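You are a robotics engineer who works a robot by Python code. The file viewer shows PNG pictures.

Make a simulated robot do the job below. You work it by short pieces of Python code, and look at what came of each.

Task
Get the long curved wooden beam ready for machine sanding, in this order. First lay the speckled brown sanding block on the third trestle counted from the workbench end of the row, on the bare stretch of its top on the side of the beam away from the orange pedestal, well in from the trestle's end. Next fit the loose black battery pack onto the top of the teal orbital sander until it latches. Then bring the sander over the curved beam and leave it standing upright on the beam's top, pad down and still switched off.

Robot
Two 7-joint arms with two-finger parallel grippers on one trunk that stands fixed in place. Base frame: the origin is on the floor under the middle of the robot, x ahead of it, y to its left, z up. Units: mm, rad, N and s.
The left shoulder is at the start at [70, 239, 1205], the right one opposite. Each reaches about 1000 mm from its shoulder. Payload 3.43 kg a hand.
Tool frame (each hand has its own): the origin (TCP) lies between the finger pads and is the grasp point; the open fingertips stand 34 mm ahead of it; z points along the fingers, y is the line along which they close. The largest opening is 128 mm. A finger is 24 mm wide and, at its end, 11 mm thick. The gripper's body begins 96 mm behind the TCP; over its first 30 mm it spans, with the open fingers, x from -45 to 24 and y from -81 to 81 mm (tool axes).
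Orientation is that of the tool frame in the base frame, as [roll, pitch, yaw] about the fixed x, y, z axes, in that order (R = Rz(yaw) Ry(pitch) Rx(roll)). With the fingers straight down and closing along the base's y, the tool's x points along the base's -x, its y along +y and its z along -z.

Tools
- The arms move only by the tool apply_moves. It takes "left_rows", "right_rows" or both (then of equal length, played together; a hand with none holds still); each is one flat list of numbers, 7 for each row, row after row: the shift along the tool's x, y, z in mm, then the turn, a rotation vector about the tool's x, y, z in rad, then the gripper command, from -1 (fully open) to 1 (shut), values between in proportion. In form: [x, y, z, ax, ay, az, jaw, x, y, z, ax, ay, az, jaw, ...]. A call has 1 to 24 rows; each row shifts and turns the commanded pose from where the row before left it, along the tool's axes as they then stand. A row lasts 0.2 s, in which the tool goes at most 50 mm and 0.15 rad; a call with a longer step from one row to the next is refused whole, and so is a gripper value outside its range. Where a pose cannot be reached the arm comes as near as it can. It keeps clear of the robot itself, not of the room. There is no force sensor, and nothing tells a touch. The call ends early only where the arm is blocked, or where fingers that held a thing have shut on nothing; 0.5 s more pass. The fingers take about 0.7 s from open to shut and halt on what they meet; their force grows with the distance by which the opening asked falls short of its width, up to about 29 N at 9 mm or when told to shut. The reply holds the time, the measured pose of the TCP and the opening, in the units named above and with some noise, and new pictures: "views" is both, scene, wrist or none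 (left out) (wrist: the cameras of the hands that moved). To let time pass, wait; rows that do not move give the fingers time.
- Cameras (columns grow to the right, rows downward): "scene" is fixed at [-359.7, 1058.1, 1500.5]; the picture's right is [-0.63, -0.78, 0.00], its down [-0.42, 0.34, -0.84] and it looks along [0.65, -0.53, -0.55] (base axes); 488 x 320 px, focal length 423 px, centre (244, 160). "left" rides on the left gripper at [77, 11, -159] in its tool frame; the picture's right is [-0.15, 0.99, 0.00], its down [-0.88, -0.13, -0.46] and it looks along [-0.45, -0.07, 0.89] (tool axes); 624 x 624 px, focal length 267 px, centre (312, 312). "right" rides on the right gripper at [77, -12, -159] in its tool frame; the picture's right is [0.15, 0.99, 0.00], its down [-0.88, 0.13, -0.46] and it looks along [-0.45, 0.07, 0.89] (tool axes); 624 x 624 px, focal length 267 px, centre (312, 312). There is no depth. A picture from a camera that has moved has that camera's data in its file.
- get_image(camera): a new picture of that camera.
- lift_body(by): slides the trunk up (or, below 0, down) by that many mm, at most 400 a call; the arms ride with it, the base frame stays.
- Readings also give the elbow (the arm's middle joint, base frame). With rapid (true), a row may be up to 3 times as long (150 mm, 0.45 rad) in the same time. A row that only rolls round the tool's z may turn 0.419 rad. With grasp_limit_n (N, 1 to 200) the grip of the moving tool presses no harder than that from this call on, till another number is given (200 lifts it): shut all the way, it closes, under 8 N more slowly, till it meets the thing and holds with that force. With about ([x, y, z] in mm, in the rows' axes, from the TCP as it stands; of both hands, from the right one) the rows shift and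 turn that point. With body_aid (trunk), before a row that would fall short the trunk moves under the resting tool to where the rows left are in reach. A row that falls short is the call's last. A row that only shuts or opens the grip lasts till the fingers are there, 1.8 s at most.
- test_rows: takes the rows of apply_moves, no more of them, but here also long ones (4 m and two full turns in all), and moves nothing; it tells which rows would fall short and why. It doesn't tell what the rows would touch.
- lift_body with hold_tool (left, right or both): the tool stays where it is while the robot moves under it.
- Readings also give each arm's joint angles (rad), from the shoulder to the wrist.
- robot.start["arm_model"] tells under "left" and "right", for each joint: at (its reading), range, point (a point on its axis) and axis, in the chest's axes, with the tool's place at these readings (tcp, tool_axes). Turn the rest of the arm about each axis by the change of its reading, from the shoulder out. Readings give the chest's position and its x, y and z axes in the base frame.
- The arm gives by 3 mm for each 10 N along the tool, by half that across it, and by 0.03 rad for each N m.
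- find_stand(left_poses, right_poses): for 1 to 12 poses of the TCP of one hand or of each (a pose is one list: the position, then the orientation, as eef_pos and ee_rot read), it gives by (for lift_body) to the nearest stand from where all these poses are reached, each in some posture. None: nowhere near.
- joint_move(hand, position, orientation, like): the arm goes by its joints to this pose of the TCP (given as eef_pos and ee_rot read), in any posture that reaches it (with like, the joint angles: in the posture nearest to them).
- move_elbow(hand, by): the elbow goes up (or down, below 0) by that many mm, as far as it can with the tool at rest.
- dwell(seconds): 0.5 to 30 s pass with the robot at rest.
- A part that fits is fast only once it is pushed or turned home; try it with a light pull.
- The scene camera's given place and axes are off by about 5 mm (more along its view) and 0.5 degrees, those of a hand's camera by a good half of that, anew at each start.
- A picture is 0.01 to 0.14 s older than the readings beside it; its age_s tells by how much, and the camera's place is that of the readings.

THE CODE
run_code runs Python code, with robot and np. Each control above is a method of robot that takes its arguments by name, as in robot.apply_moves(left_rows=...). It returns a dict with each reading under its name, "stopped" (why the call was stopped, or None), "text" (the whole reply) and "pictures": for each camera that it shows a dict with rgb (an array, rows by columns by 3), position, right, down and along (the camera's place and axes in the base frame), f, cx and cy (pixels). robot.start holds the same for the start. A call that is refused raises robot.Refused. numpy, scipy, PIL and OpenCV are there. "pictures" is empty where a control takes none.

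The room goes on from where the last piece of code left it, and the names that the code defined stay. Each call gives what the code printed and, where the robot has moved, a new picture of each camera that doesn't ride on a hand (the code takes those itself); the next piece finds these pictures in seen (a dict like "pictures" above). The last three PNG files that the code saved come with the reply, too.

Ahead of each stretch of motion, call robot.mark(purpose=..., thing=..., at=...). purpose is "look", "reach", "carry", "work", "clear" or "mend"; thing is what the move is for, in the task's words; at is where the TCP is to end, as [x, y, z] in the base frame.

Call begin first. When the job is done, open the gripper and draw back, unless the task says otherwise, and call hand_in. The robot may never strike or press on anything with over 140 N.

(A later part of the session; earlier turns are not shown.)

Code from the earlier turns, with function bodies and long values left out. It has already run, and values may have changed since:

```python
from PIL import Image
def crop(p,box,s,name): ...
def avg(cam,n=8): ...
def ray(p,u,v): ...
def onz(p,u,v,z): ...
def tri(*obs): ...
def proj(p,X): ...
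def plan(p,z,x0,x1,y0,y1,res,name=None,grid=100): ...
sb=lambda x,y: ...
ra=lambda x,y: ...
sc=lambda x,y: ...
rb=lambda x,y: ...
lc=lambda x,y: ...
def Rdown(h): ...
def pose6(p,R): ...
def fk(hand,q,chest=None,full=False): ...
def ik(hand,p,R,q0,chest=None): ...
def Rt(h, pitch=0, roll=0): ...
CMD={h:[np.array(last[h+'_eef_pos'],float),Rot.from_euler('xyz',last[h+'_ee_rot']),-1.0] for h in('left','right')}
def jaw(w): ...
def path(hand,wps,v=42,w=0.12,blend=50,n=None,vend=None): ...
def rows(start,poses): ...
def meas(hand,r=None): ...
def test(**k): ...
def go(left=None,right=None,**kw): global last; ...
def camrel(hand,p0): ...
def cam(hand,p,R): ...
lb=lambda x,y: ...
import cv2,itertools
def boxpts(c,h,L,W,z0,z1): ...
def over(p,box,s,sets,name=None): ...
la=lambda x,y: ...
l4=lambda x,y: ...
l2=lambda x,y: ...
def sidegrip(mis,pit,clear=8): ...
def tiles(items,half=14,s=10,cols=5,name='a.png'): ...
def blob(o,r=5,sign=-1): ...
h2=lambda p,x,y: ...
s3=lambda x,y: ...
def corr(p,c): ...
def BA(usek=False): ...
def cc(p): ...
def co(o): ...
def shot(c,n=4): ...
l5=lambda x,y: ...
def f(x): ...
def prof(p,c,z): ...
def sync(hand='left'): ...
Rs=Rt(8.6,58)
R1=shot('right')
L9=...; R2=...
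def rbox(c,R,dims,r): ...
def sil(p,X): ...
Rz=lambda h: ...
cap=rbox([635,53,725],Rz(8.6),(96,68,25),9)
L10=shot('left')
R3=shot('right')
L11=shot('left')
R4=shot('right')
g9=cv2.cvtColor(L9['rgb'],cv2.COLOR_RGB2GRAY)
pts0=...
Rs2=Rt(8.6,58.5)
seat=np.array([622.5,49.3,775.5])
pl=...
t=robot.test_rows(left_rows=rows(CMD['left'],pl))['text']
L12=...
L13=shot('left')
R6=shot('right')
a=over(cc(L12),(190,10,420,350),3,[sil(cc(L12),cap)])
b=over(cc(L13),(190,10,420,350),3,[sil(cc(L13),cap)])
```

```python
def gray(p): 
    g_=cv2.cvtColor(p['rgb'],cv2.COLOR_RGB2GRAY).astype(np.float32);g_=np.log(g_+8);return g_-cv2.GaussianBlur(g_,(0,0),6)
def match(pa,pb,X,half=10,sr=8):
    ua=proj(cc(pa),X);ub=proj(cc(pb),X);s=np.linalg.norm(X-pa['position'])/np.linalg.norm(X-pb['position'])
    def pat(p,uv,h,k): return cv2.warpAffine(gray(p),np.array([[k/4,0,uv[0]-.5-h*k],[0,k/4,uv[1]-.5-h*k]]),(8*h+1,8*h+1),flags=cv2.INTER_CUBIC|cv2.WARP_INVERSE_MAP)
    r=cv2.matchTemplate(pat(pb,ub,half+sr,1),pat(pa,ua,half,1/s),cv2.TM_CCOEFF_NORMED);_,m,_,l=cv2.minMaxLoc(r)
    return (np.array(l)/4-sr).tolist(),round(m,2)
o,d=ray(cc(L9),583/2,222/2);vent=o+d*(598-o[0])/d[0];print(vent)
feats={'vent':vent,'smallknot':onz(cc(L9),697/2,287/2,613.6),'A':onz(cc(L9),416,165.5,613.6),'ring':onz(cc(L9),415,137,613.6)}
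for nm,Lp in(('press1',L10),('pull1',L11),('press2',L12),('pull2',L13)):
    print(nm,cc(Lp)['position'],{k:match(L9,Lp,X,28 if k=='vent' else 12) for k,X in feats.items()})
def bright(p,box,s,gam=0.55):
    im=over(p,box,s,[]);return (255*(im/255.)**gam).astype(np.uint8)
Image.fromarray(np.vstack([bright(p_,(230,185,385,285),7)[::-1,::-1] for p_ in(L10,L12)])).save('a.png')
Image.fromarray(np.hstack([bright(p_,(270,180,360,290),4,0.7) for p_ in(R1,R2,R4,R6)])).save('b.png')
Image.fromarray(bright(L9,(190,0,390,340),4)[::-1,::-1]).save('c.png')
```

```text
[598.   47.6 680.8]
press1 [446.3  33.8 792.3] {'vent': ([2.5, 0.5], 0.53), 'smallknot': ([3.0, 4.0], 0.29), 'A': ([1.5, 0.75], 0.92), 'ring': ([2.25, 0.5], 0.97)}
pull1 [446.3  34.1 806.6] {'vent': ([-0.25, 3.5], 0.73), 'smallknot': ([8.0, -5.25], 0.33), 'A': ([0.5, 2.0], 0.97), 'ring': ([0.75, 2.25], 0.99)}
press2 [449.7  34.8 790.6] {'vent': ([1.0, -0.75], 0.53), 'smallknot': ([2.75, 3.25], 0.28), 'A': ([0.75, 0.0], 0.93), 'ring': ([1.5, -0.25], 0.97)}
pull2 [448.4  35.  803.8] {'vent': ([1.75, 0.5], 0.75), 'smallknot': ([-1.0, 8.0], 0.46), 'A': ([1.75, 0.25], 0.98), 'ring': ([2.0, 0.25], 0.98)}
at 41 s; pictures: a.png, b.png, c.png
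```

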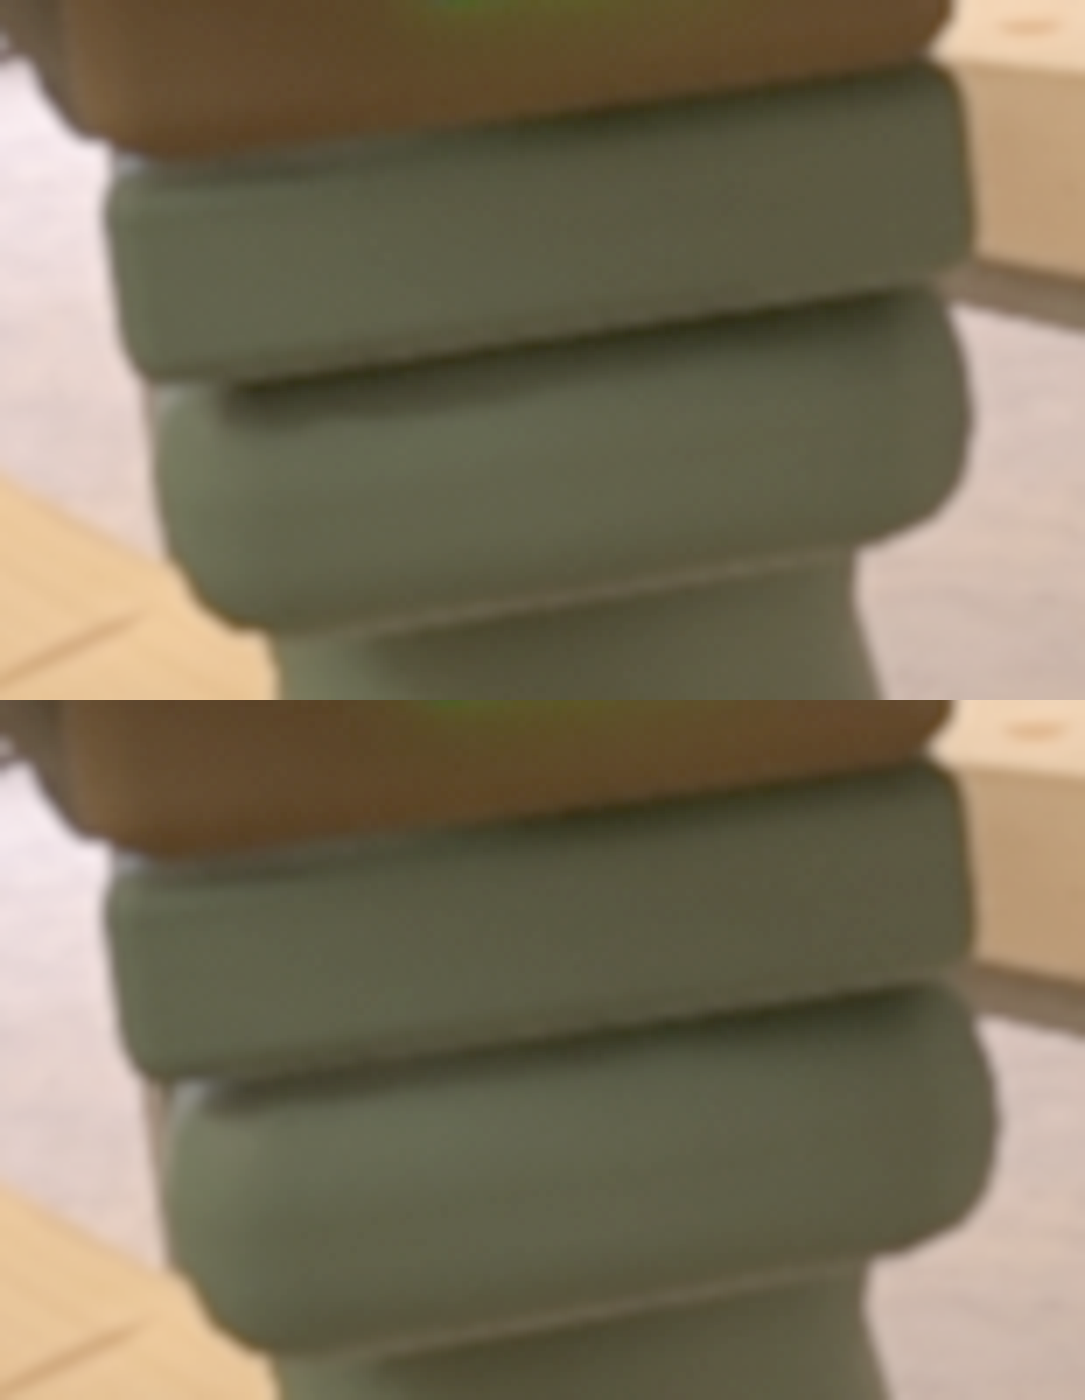

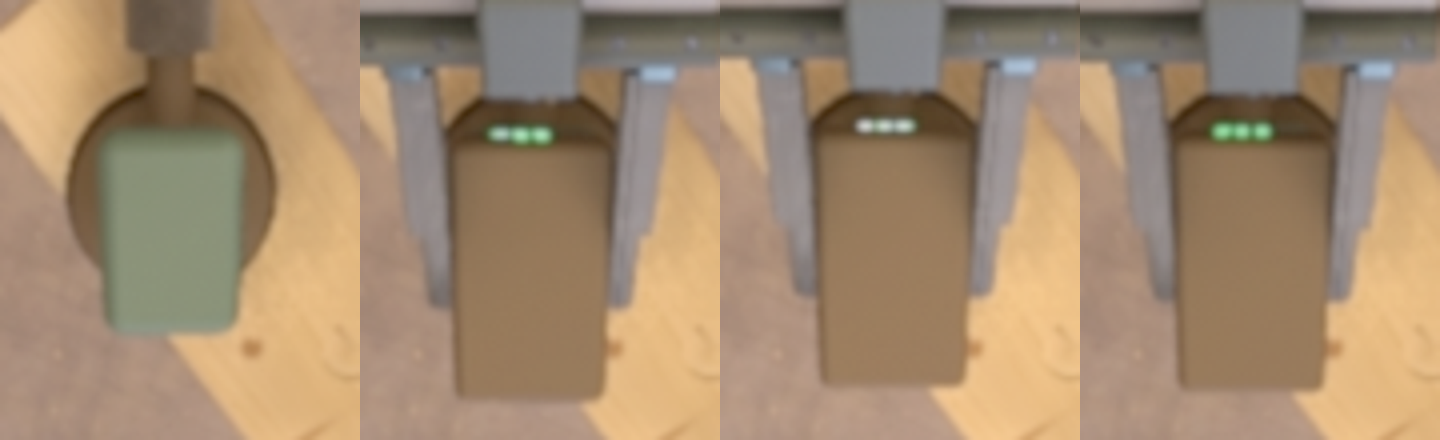

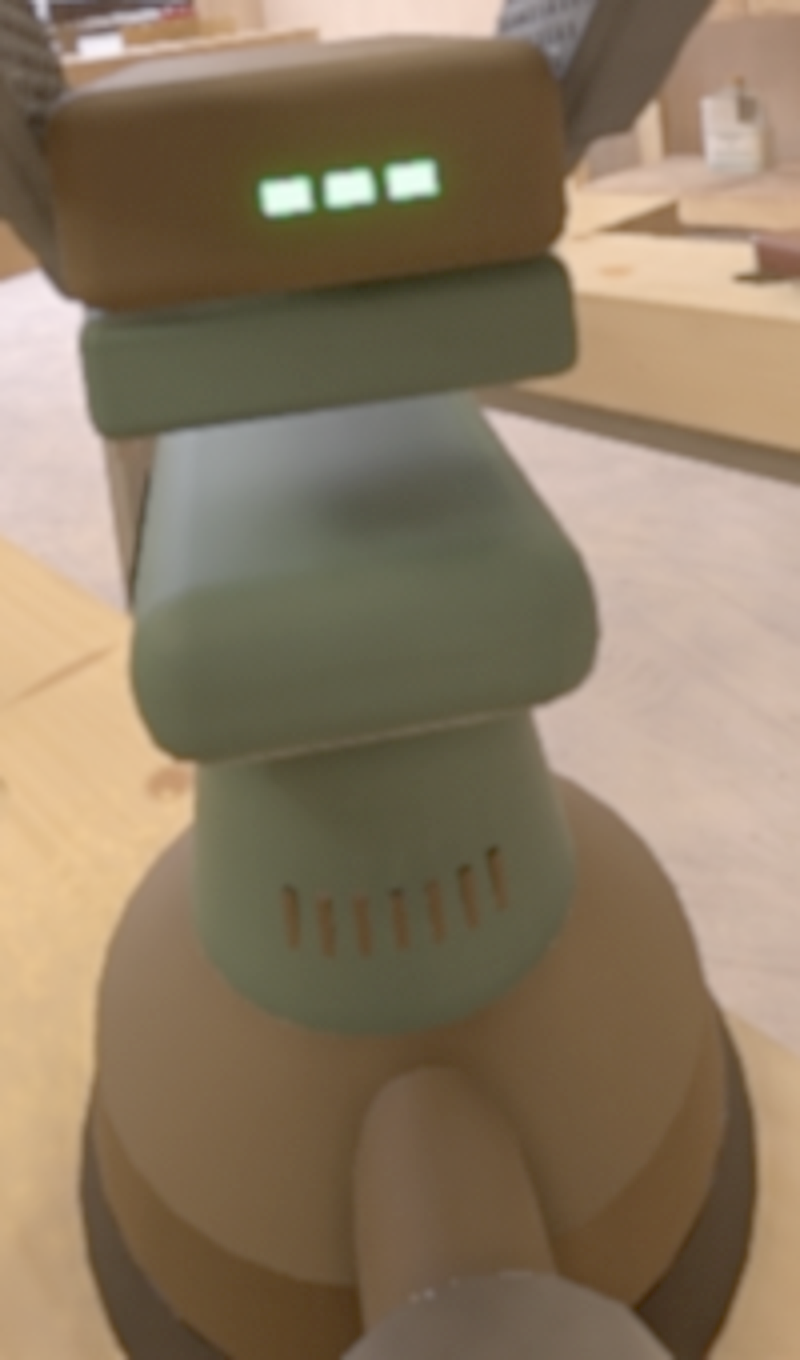

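```python
us=Rz(8.6).apply([1,0,0]);seat0=np.array([622.5,48.5,775.5])
seat=seat0-9*us
pl=path('left',[(seat0-4*us+[0,0,68],Rs2,1.0)],v=28)+[(seat+[0,0,dz],Rs2,1.0) for dz in (60,42,24,12,5,1,-2,-5,-7.5,-9.5,-10,-10,-10)]
t=robot.test_rows(left_rows=rows(CMD['left'],pl))['text'];print(t)
def look(prev):
    Lp=shot('left')
    Image.fromarray(np.hstack([over(dict(cc(p_),rgb=(255*(p_['rgb']/255.)**.6).astype(np.uint8)),(190,10,420,350),3,[sil(cc(p_),cap)]) for p_ in(prev,Lp)])).save('a.png')
    print(blob((Lp,302.7,293.5),7,1)[1:],{k:match(L9,Lp,X,28 if k=='vent' else 12) for k,X in feats.items() if k!='smallknot'})
    return Lp
if 'every row' in t:
    robot.mark(purpose='work',thing='loose black battery pack',at=(seat+[-2,2,-3]).tolist())
    go(left=pl)
    L14=look(L12);R7=shot('right')
```

```text
every row is in reach
t: 44.2
left_eef_pos: [611.9, 48.2, 772.2]
left_ee_rot: [-3.139, 1.023, -2.988]
left_gripper_width: 67.7
left_joint angles: [0.99, 0.335, -1.407, 2.129, 0.003, -1.918, 1.496]
left_elbow: [420.6, 350.8, 835.0]
right_eef_pos: [600.5, 48.7, 1099.4]
right_ee_rot: [-3.14, -0.001, 3.141]
right_gripper_width: 127.8
right_joint angles: [2.065, 0.089, -1.574, 1.237, -1.117, 1.765, -1.95]
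right_elbow: [447.4, -244.1, 1258.4]
left joints allow a turn about the tool's z of: [5.76, -2.443]
trunk travel left (down, up): [-535.0, 405.0]
chest position: [3.2, 0.1, 1055.5]
chest axes: [[1.0, 0.0, -0.0026], [0.0, 1.0, -0.0004], [0.0026, 0.0004, 1.0]]
left err [-1.7  1.   6.7] [-0.1 -0.1  0.1]
(np.float64(302.8529342446382), np.float64(293.8126325712939)) {'vent': ([-0.75, 0.25], 0.44), 'A': ([0.5, 0.75], 0.9), 'ring': ([1.5, 0.25], 0.95)}
at 44 s; pictures: scene, a.png
```

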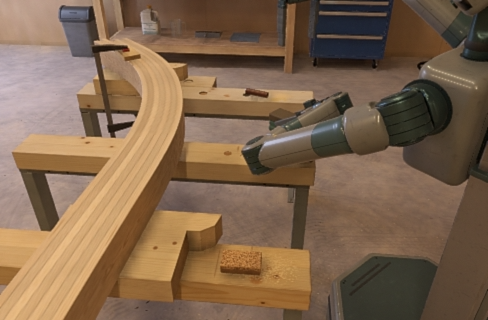

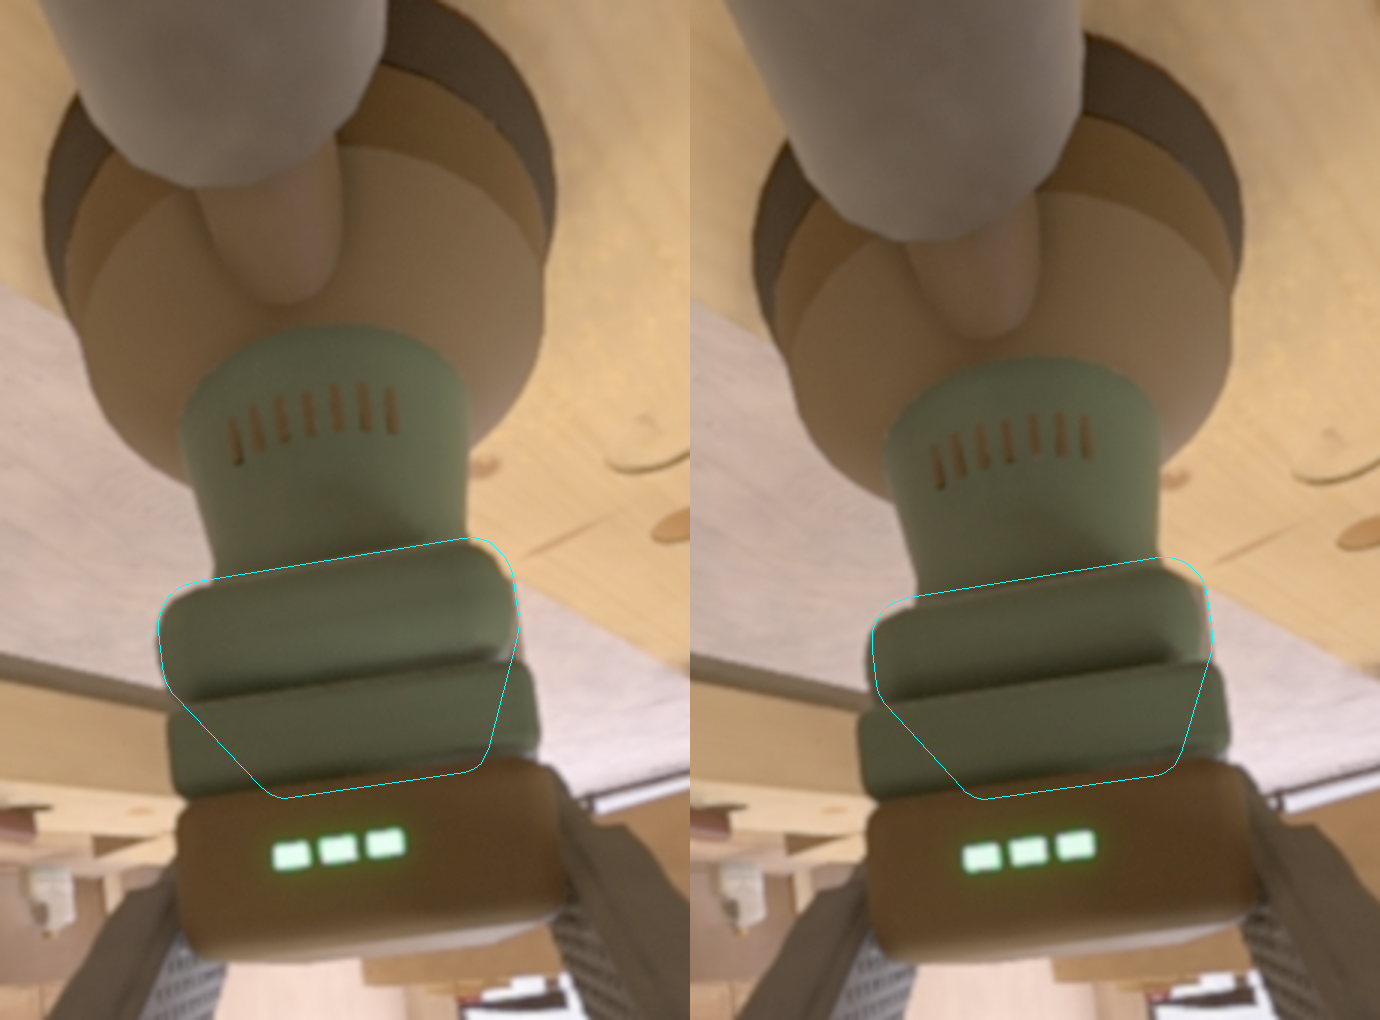

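```python
robot.mark(purpose='work',thing='loose black battery pack',at=(seat+[-2,2,8]).tolist())
go(left=[(seat+[0,0,dz],Rs2,1.0) for dz in (-4,1,6,10,11)])
L15=look(L14)
```

```text
t: 45.5
left_eef_pos: [612.9, 49.9, 784.3]
left_ee_rot: [3.138, 1.019, -2.995]
left_gripper_width: 67.7
left_joint angles: [1.0, 0.333, -1.389, 2.145, 0.019, -1.939, 1.478]
left_elbow: [421.0, 347.1, 836.0]
right_eef_pos: [601.4, 48.9, 1099.7]
right_ee_rot: [-3.14, -0.002, 3.141]
right_gripper_width: 127.8
right_joint angles: [2.066, 0.089, -1.573, 1.239, -1.115, 1.765, -1.948]
right_elbow: [447.4, -243.7, 1259.6]
left joints allow a turn about the tool's z of: [5.76, -2.443]
trunk travel left (down, up): [-535.0, 405.0]
chest position: [5.0, 0.6, 1054.9]
chest axes: [[1.0, -0.0001, -0.0047], [0.0001, 1.0, -0.0005], [0.0047, 0.0005, 1.0]]
left err [-0.7  2.7 -2.2] [ 0.1  0.1 -0. ]
(np.float64(302.8166509216337), np.float64(293.8155304611464)) {'vent': ([0.5, 2.75], 0.63), 'A': ([1.0, 1.25], 0.95), 'ring': ([1.25, 1.5], 0.98)}
at 45 s; pictures: scene, a.png
```

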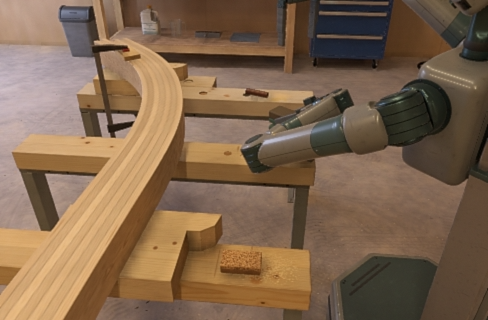

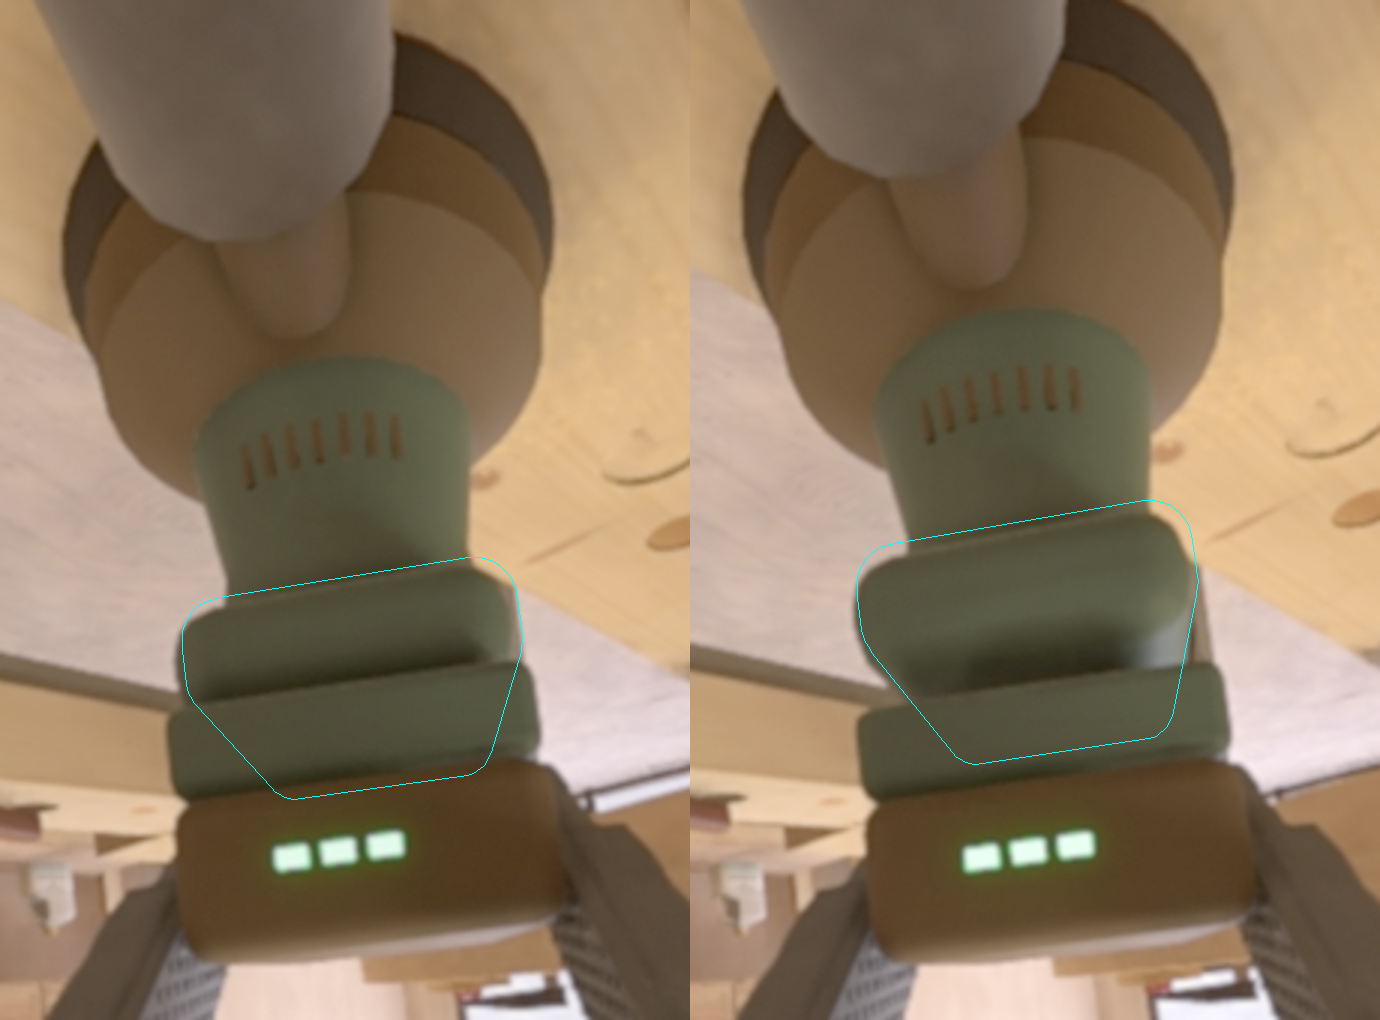

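```python
def attempt(off,lift=30,depth=10):
    global seat
    old=CMD['left'][0].copy();seat=seat0+off*us
    mid=(old+seat)/2;mid[2]=seat[2]+lift*0.8
    pl=[(mid,Rs2,1.0)]+[(seat+[0,0,dz],Rs2,1.0) for dz in (lift,lift*.75,11,4,0,-4,-7,-depth+.5,-depth,-depth,-depth,-4,1,6,10,11)]
    t=robot.test_rows(left_rows=rows(CMD['left'],pl))['text'];print(t)
    if 'every row' in t:
        robot.mark(purpose='work',thing='loose black battery pack',at=(seat+[-2,2,-3]).tolist())
        go(left=pl)
attempt(-20)
L16=look(L15)
```

```text
every row is in reach
t: 49.2
left_eef_pos: [601.3, 47.8, 782.7]
left_ee_rot: [3.138, 1.021, -2.995]
left_gripper_width: 67.7
left_joint angles: [0.993, 0.325, -1.398, 2.171, 0.009, -1.972, 1.485]
left_elbow: [423.0, 344.6, 832.7]
right_eef_pos: [600.7, 49.5, 1099.5]
right_ee_rot: [-3.14, -0.002, 3.141]
right_gripper_width: 127.8
right_joint angles: [2.066, 0.089, -1.573, 1.237, -1.115, 1.766, -1.948]
right_elbow: [447.4, -243.7, 1259.6]
left joints allow a turn about the tool's z of: [5.76, -2.443]
trunk travel left (down, up): [-535.0, 405.0]
chest position: [5.0, 0.6, 1054.6]
chest axes: [[1.0, 0.0, -0.0047], [0.0, 1.0, -0.0004], [0.0047, 0.0004, 1.0]]
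left err [-1.4  2.3 -3.8] [ 0.1  0.  -0. ]
(np.float64(302.86120019955814), np.float64(293.83960516000286)) {'vent': ([0.75, -0.25], 0.51), 'A': ([1.75, 0.0], 0.92), 'ring': ([2.5, -0.5], 0.96)}
at 49 s; pictures: scene, a.png
```

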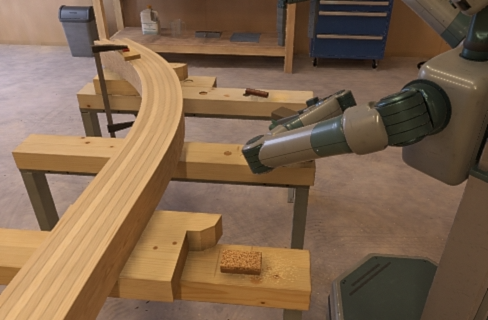

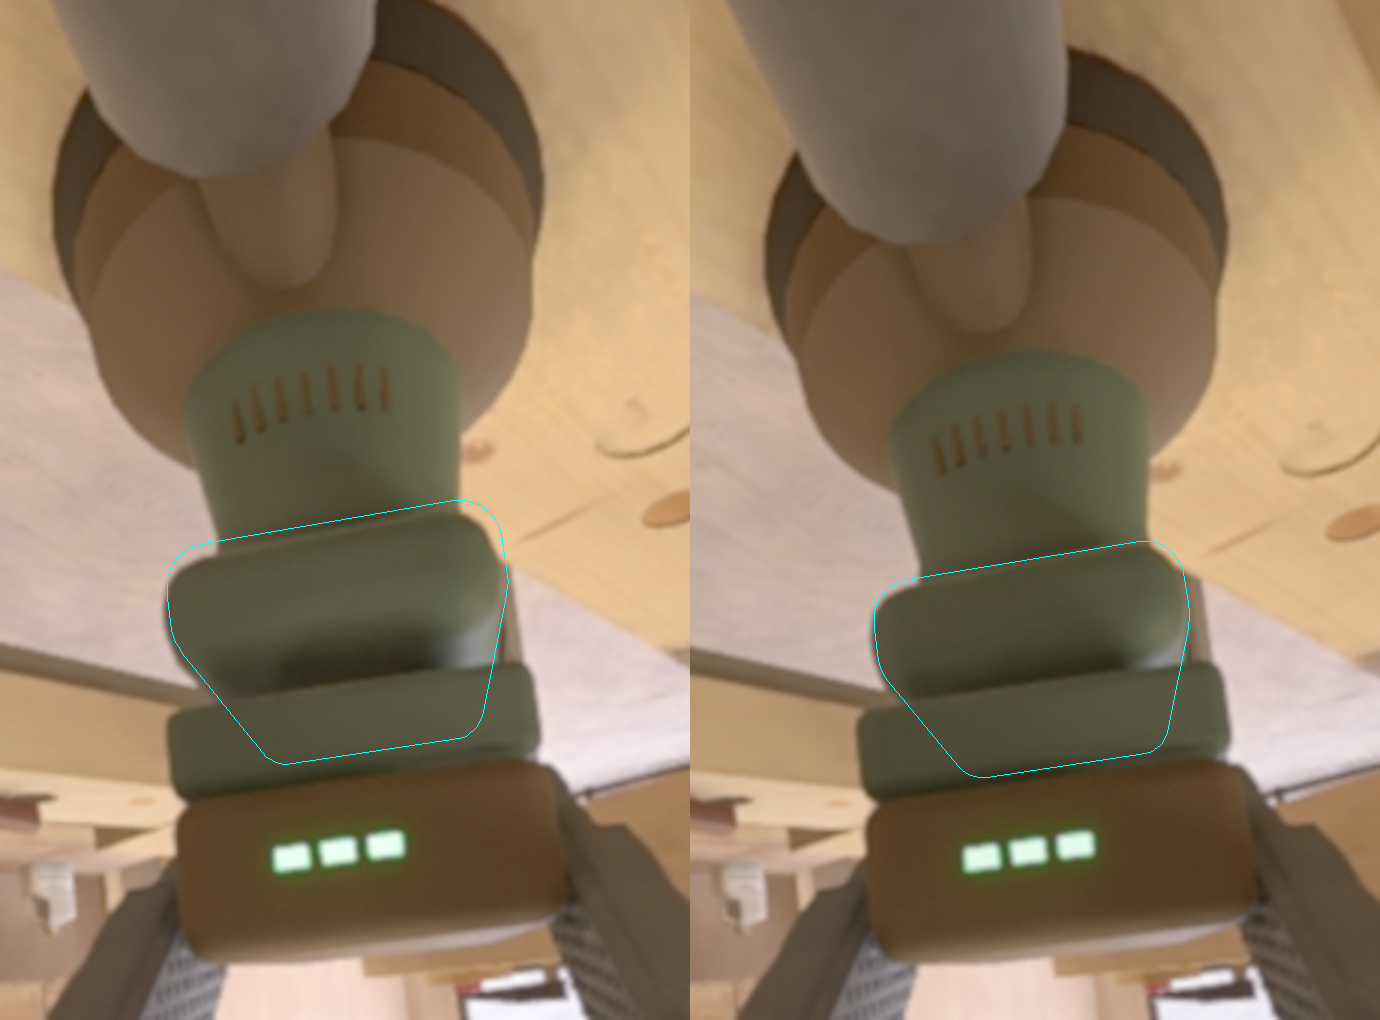

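```python
sync('right');pr,Rr,_=CMD['right']
pl=[(seat0-20*us+[0,0,dz],Rs2,1.0) for dz in (6,2,0)]+[(seat0+o*us+[0,0,-0.5],Rs2,1.0) for o in (-17,-12,-7,-2,3,7,9)]
seat=seat0+9*us
pl+=[(seat+[0,0,dz],Rs2,1.0) for dz in (-4,-7.5,-9.5,-10,-10,-5,-1.5)]
prr=path('right',[(np.array([600,-210,1100.]),Rr,-1.0)],n=len(pl));print(len(pl),len(prr))
Rd=Rt(8.6,0);top=np.array([644.5,53.5,778])
t=robot.test_rows(left_rows=rows(CMD['left'],pl+[(top,Rd,0),(top+[0,0,30],Rd,1),(top+[0,0,30],Rt(-81,0),1),(top+[0,0,30],Rt(-171.4,0),1),(np.array([620,250,990]),Rt(-165,0),1),(np.array([605,685,1000]),Rt(-140,0),1),(np.array([605,685,970]),Rt(-140,0),1)]),right_rows=rows(CMD['right'],prr+[prr[-1]]*7))['text'];print(t)
```

```text
17 17
every row is in reach
at 49 s; pictures: scene
```

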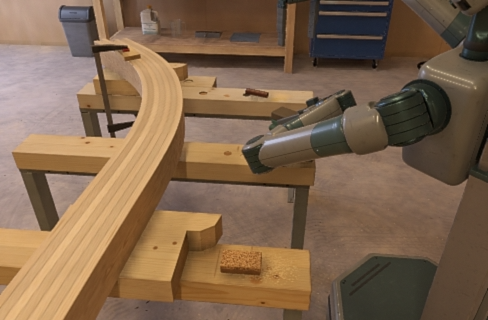

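```python
robot.mark(purpose='work',thing='loose black battery pack',at=(seat+[-2,2,-3]).tolist())
go(left=pl,right=prr)
L17=look(L12);R8=shot('right');crop(R8,(0,0,624,624),2,'b.png')
uv=proj(cc(R8),[635,53,720]).astype(int);over(cc(R8),(uv[0]-70,uv[1]-70,uv[0]+70,uv[1]+70),7,[sil(cc(R8),cap)],'c.png')
```

```text
t: 53.7
left_eef_pos: [630.5, 51.1, 772.3]
left_ee_rot: [-3.139, 1.02, -2.99]
left_gripper_width: 67.7
left_joint angles: [0.997, 0.344, -1.386, 2.091, 0.017, -1.873, 1.478]
left_elbow: [420.4, 354.1, 835.4]
right_eef_pos: [599.5, -210.8, 1100.0]
right_ee_rot: [-3.142, -0.002, 3.141]
right_gripper_width: 127.8
right_joint angles: [2.11, 0.613, -1.642, 1.538, -1.134, 1.82, -2.176]
right_elbow: [387.3, -457.7, 1244.1]
left joints allow a turn about the tool's z of: [5.585, -2.443]
right joints allow a turn about the tool's z of: [5.585, -0.873]
trunk travel left (down, up): [-535.0, 405.0]
chest position: [3.9, -0.2, 1053.7]
chest axes: [[1.0, -0.0001, -0.0036], [0.0001, 1.0, 0.0006], [0.0036, -0.0006, 1.0]]
left err [-0.9  1.3 -1.7] [-0.1  0.  -0. ]
right err [-0.5 -0.8  0. ] [ 0.1 -0.  -0. ]
(np.float64(302.85213496166875), np.float64(293.86601889819923)) {'vent': ([6.5, -1.5], 0.59), 'A': ([0.0, 0.75], 0.95), 'ring': ([0.75, 0.5], 0.98)}
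at 54 s; pictures: scene, a.png, b.png, c.png
```

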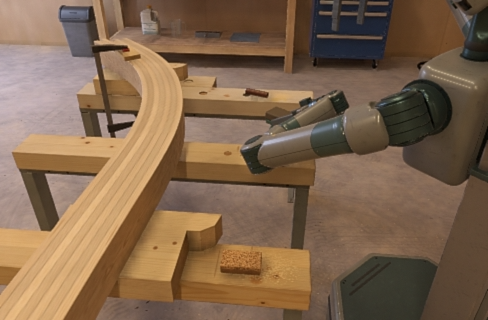

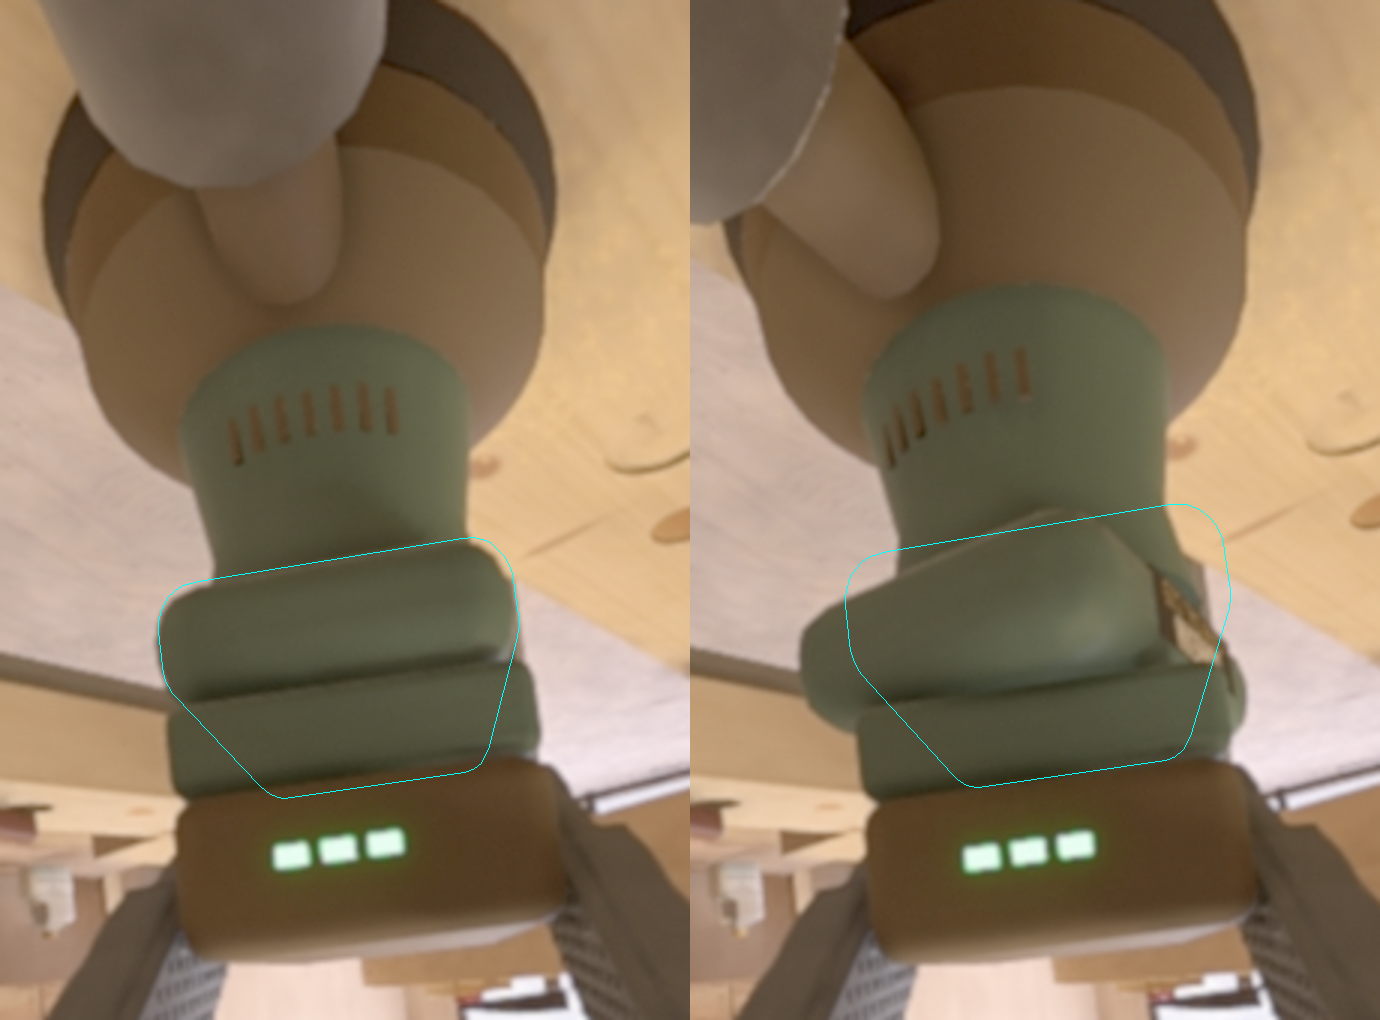

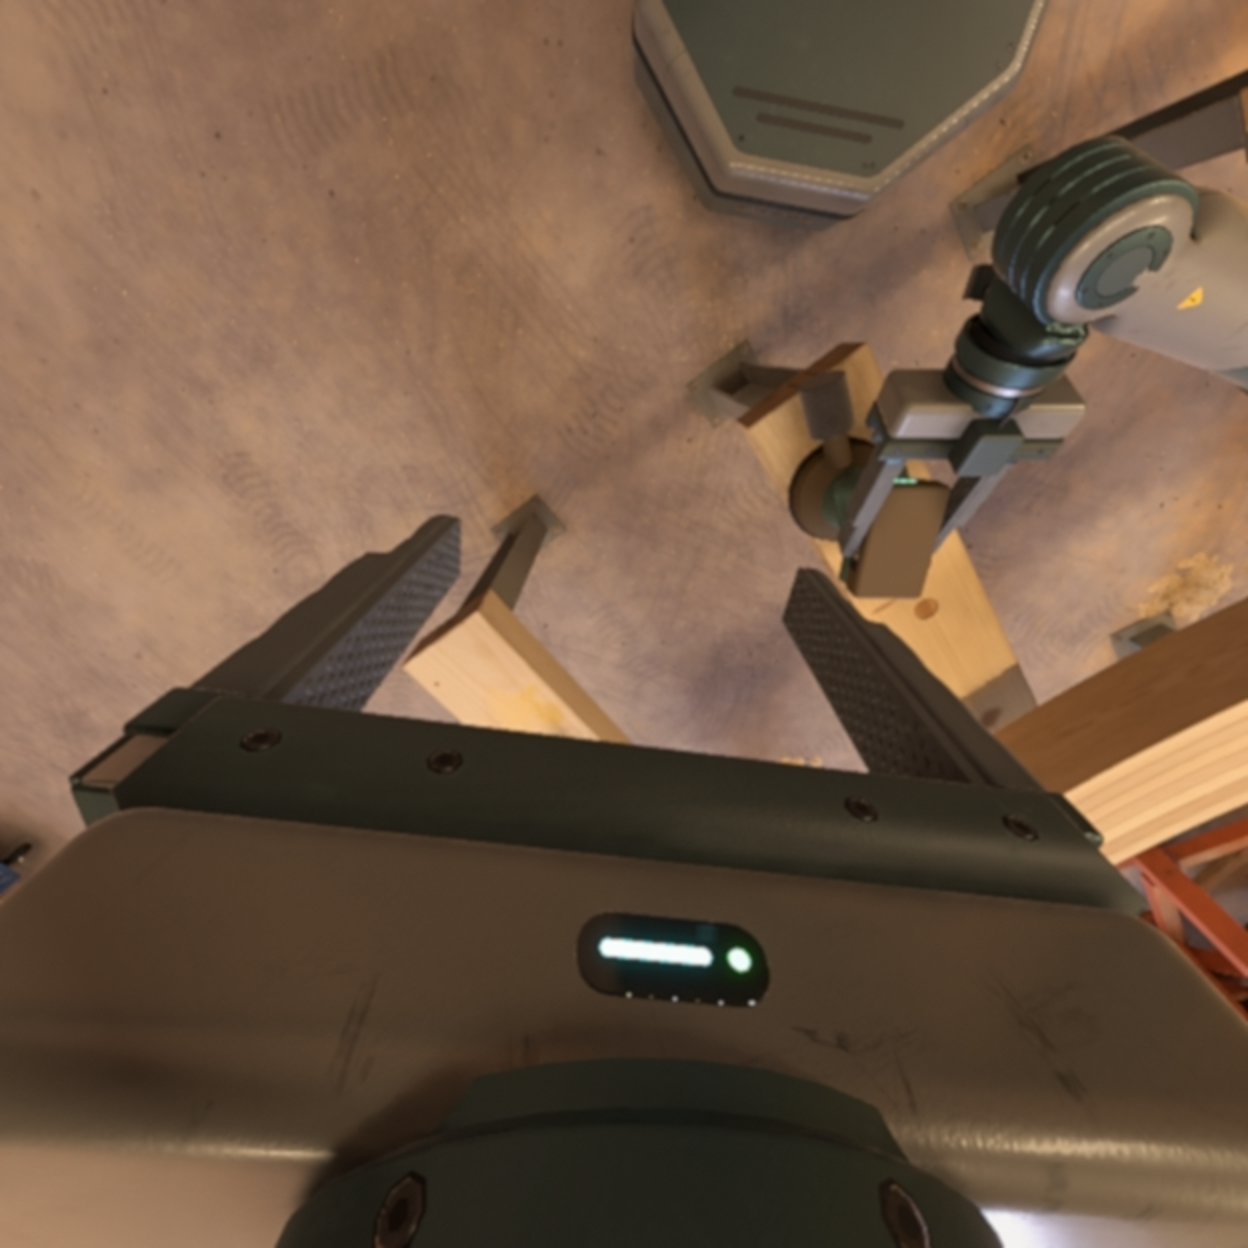

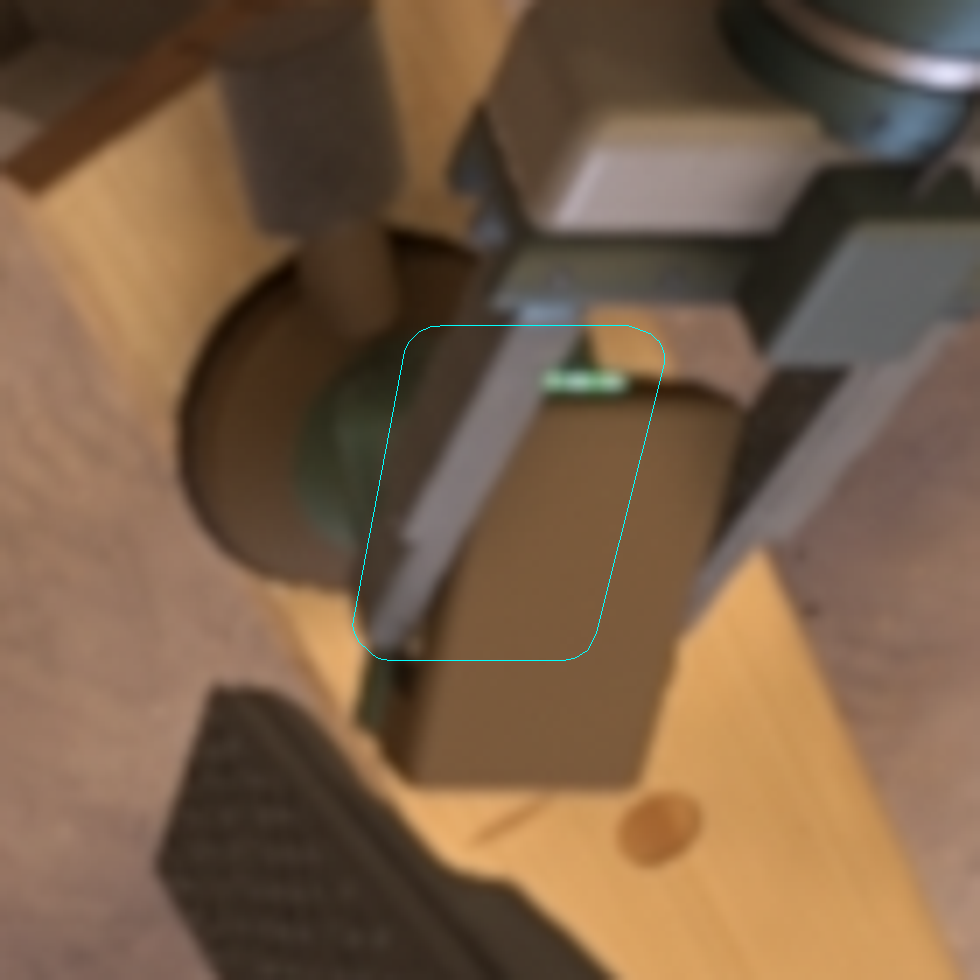

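```python
def circ(c,r,n=60): 
    a=np.linspace(0,2*np.pi,n,endpoint=False);return np.array(c)+np.c_[r*np.cos(a),r*np.sin(a),0*a]
def sander(x,y,h,z=613.6):
    R=Rz(h);o=np.array([x,y,z]);a=np.linspace(0,2*np.pi,24,endpoint=False)
    capX=rbox(o+R.apply([3,0,111.5]),R,(97,67.5,25),10)
    pad=np.vstack([circ(o+[0,0,1],61),circ(o+[0,0,12],60)])
    bag=o+R.apply(np.vstack([np.c_[0*a+xx,22*np.cos(a),40+22*np.sin(a)] for xx in(-77,-133)]))
    return [capX,pad,bag]
def show(views,sets,name,half=120,size=640,ctr=None):
    T=[]
    for p_ in views:
        c=cc(p_);X=np.array(ctr if ctr is not None else np.vstack(sets).mean(0));uv=proj(c,X).astype(int);h=int(half*c['f']/((X-c['position'])@c['along']));s=max(1,int(np.ceil(size/(2*h))))
        c['rgb']=(255*(p_['rgb']/255.)**.7).astype(np.uint8)
        T.append(cv2.resize(over(c,(uv[0]-h,uv[1]-h,uv[0]+h,uv[1]+h),s,[sil(c,X_) for X_ in sets]),(size,size),interpolation=cv2.INTER_AREA))
    Image.fromarray(np.hstack(T)).save(name)
show([L12,R1],sander(633,52.3,8.6),'a.png')
show([L17,R8],sander(634,55,33),'b.png')
```

```text
at 54 s; pictures: a.png, b.png
```

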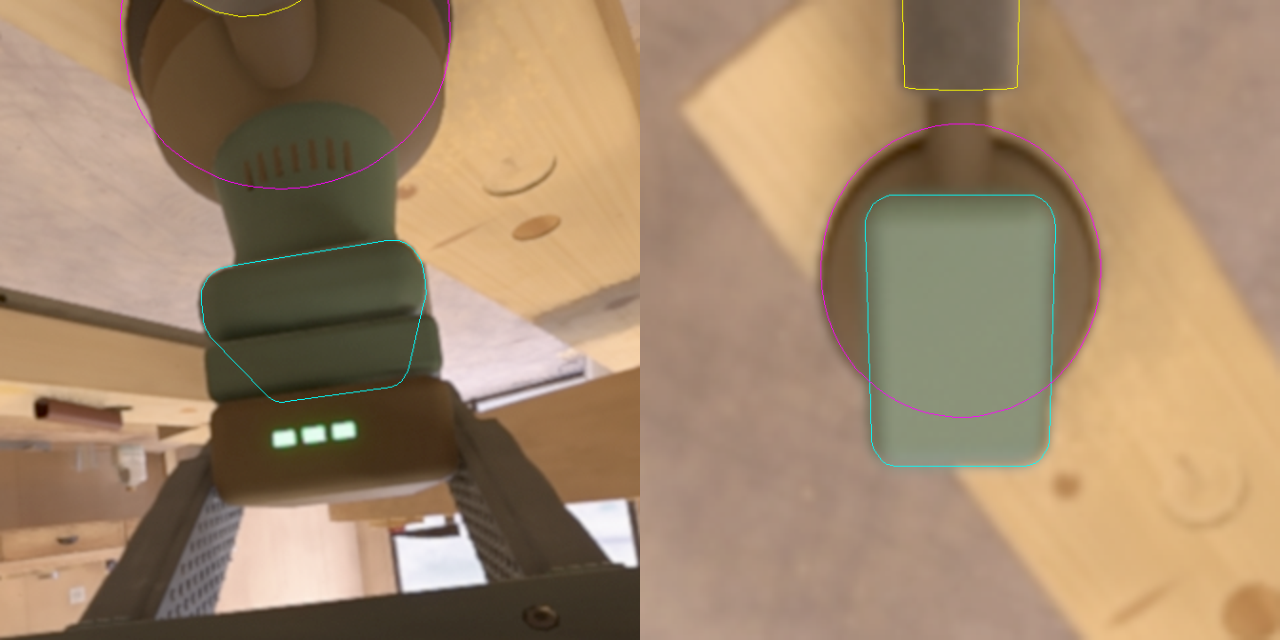

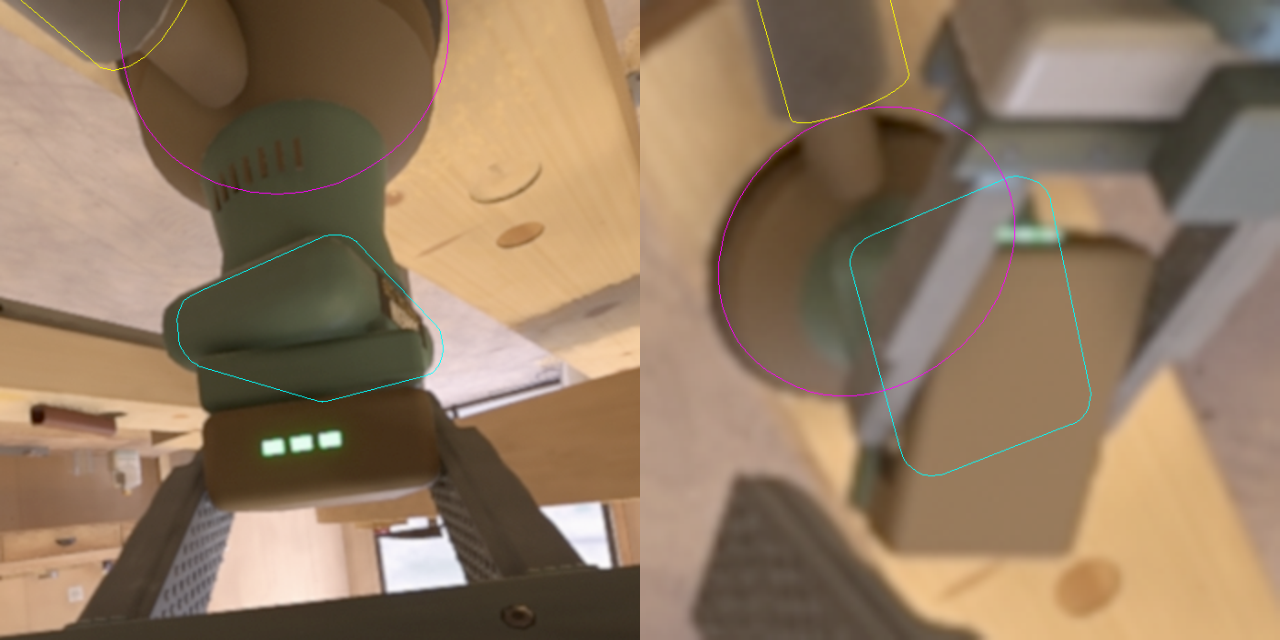

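```python
def sander(x,y,h,z=613.6):
    R=Rz(h);o=np.array([x,y,z]);a=np.linspace(0,2*np.pi,24,endpoint=False)
    return [rbox(o+R.apply([0,0,111.5]),R,(97,67.5,25),10),np.vstack([circ(o+[0,0,1],60),circ(o+[0,0,12],59)]),o+R.apply(np.vstack([np.c_[0*a+xx,22*np.cos(a),40+22*np.sin(a)] for xx in(-79,-135)]))]
c0=CMD['left'][0].copy();top=np.array([647.5,51.8,781.5])
pl=[(c0+[0,0,1.5],Rs2,1.0),(c0+[0,0,1.5],Rs2,jaw(96))]
sv=list(CMD['left']);CMD['left']=list(pl[-1])
pl+=path('left',[((c0+top)/2+[0,0,9],Rt(8.6,32),jaw(96)),(top,Rd,jaw(96))],w=0.14);CMD['left']=sv
t=robot.test_rows(left_rows=rows(CMD['left'],pl))['text'];print(t,len(pl))
if 'every row' in t:
    robot.mark(purpose='mend',thing='loose black battery pack',at=top.tolist())
    go(left=pl)
    L18=shot('left');R9=shot('right');crop(L18,(0,0,624,624),2,'a.png')
    def bat(c,h): return [rbox(np.array(c)+[0,0,31],Rz(h),(108,67.5,29),5)]
    show([L18,R9],sander(636,51.5,32)+bat([645,53.3,738.5],8.6),'b.png')
```

```text
every row is in reach 12
t: 57.3
left_eef_pos: [647.0, 52.9, 778.2]
left_ee_rot: [3.14, 0.003, -2.995]
left_gripper_width: 95.9
left_joint angles: [1.323, 0.316, -1.288, 1.518, 1.314, -1.756, 1.292]
left_elbow: [477.0, 342.8, 963.1]
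right_eef_pos: [599.7, -210.7, 1099.8]
right_ee_rot: [-3.142, -0.002, 3.141]
right_gripper_width: 127.8
right_joint angles: [2.11, 0.614, -1.641, 1.543, -1.134, 1.819, -2.175]
right_elbow: [385.7, -463.1, 1244.6]
left joints allow a turn about the tool's z of: [4.189, -1.745]
trunk travel left (down, up): [-535.0, 405.0]
chest position: [5.6, -1.1, 1055.0]
chest axes: [[1.0, 0.0, -0.0046], [0.0, 1.0, 0.0006], [0.0046, -0.0006, 1.0]]
left err [-0.5  1.1 -3.3] [ 0.1 -0.2 -0.2]
at 57 s; pictures: scene, a.png, b.png
```

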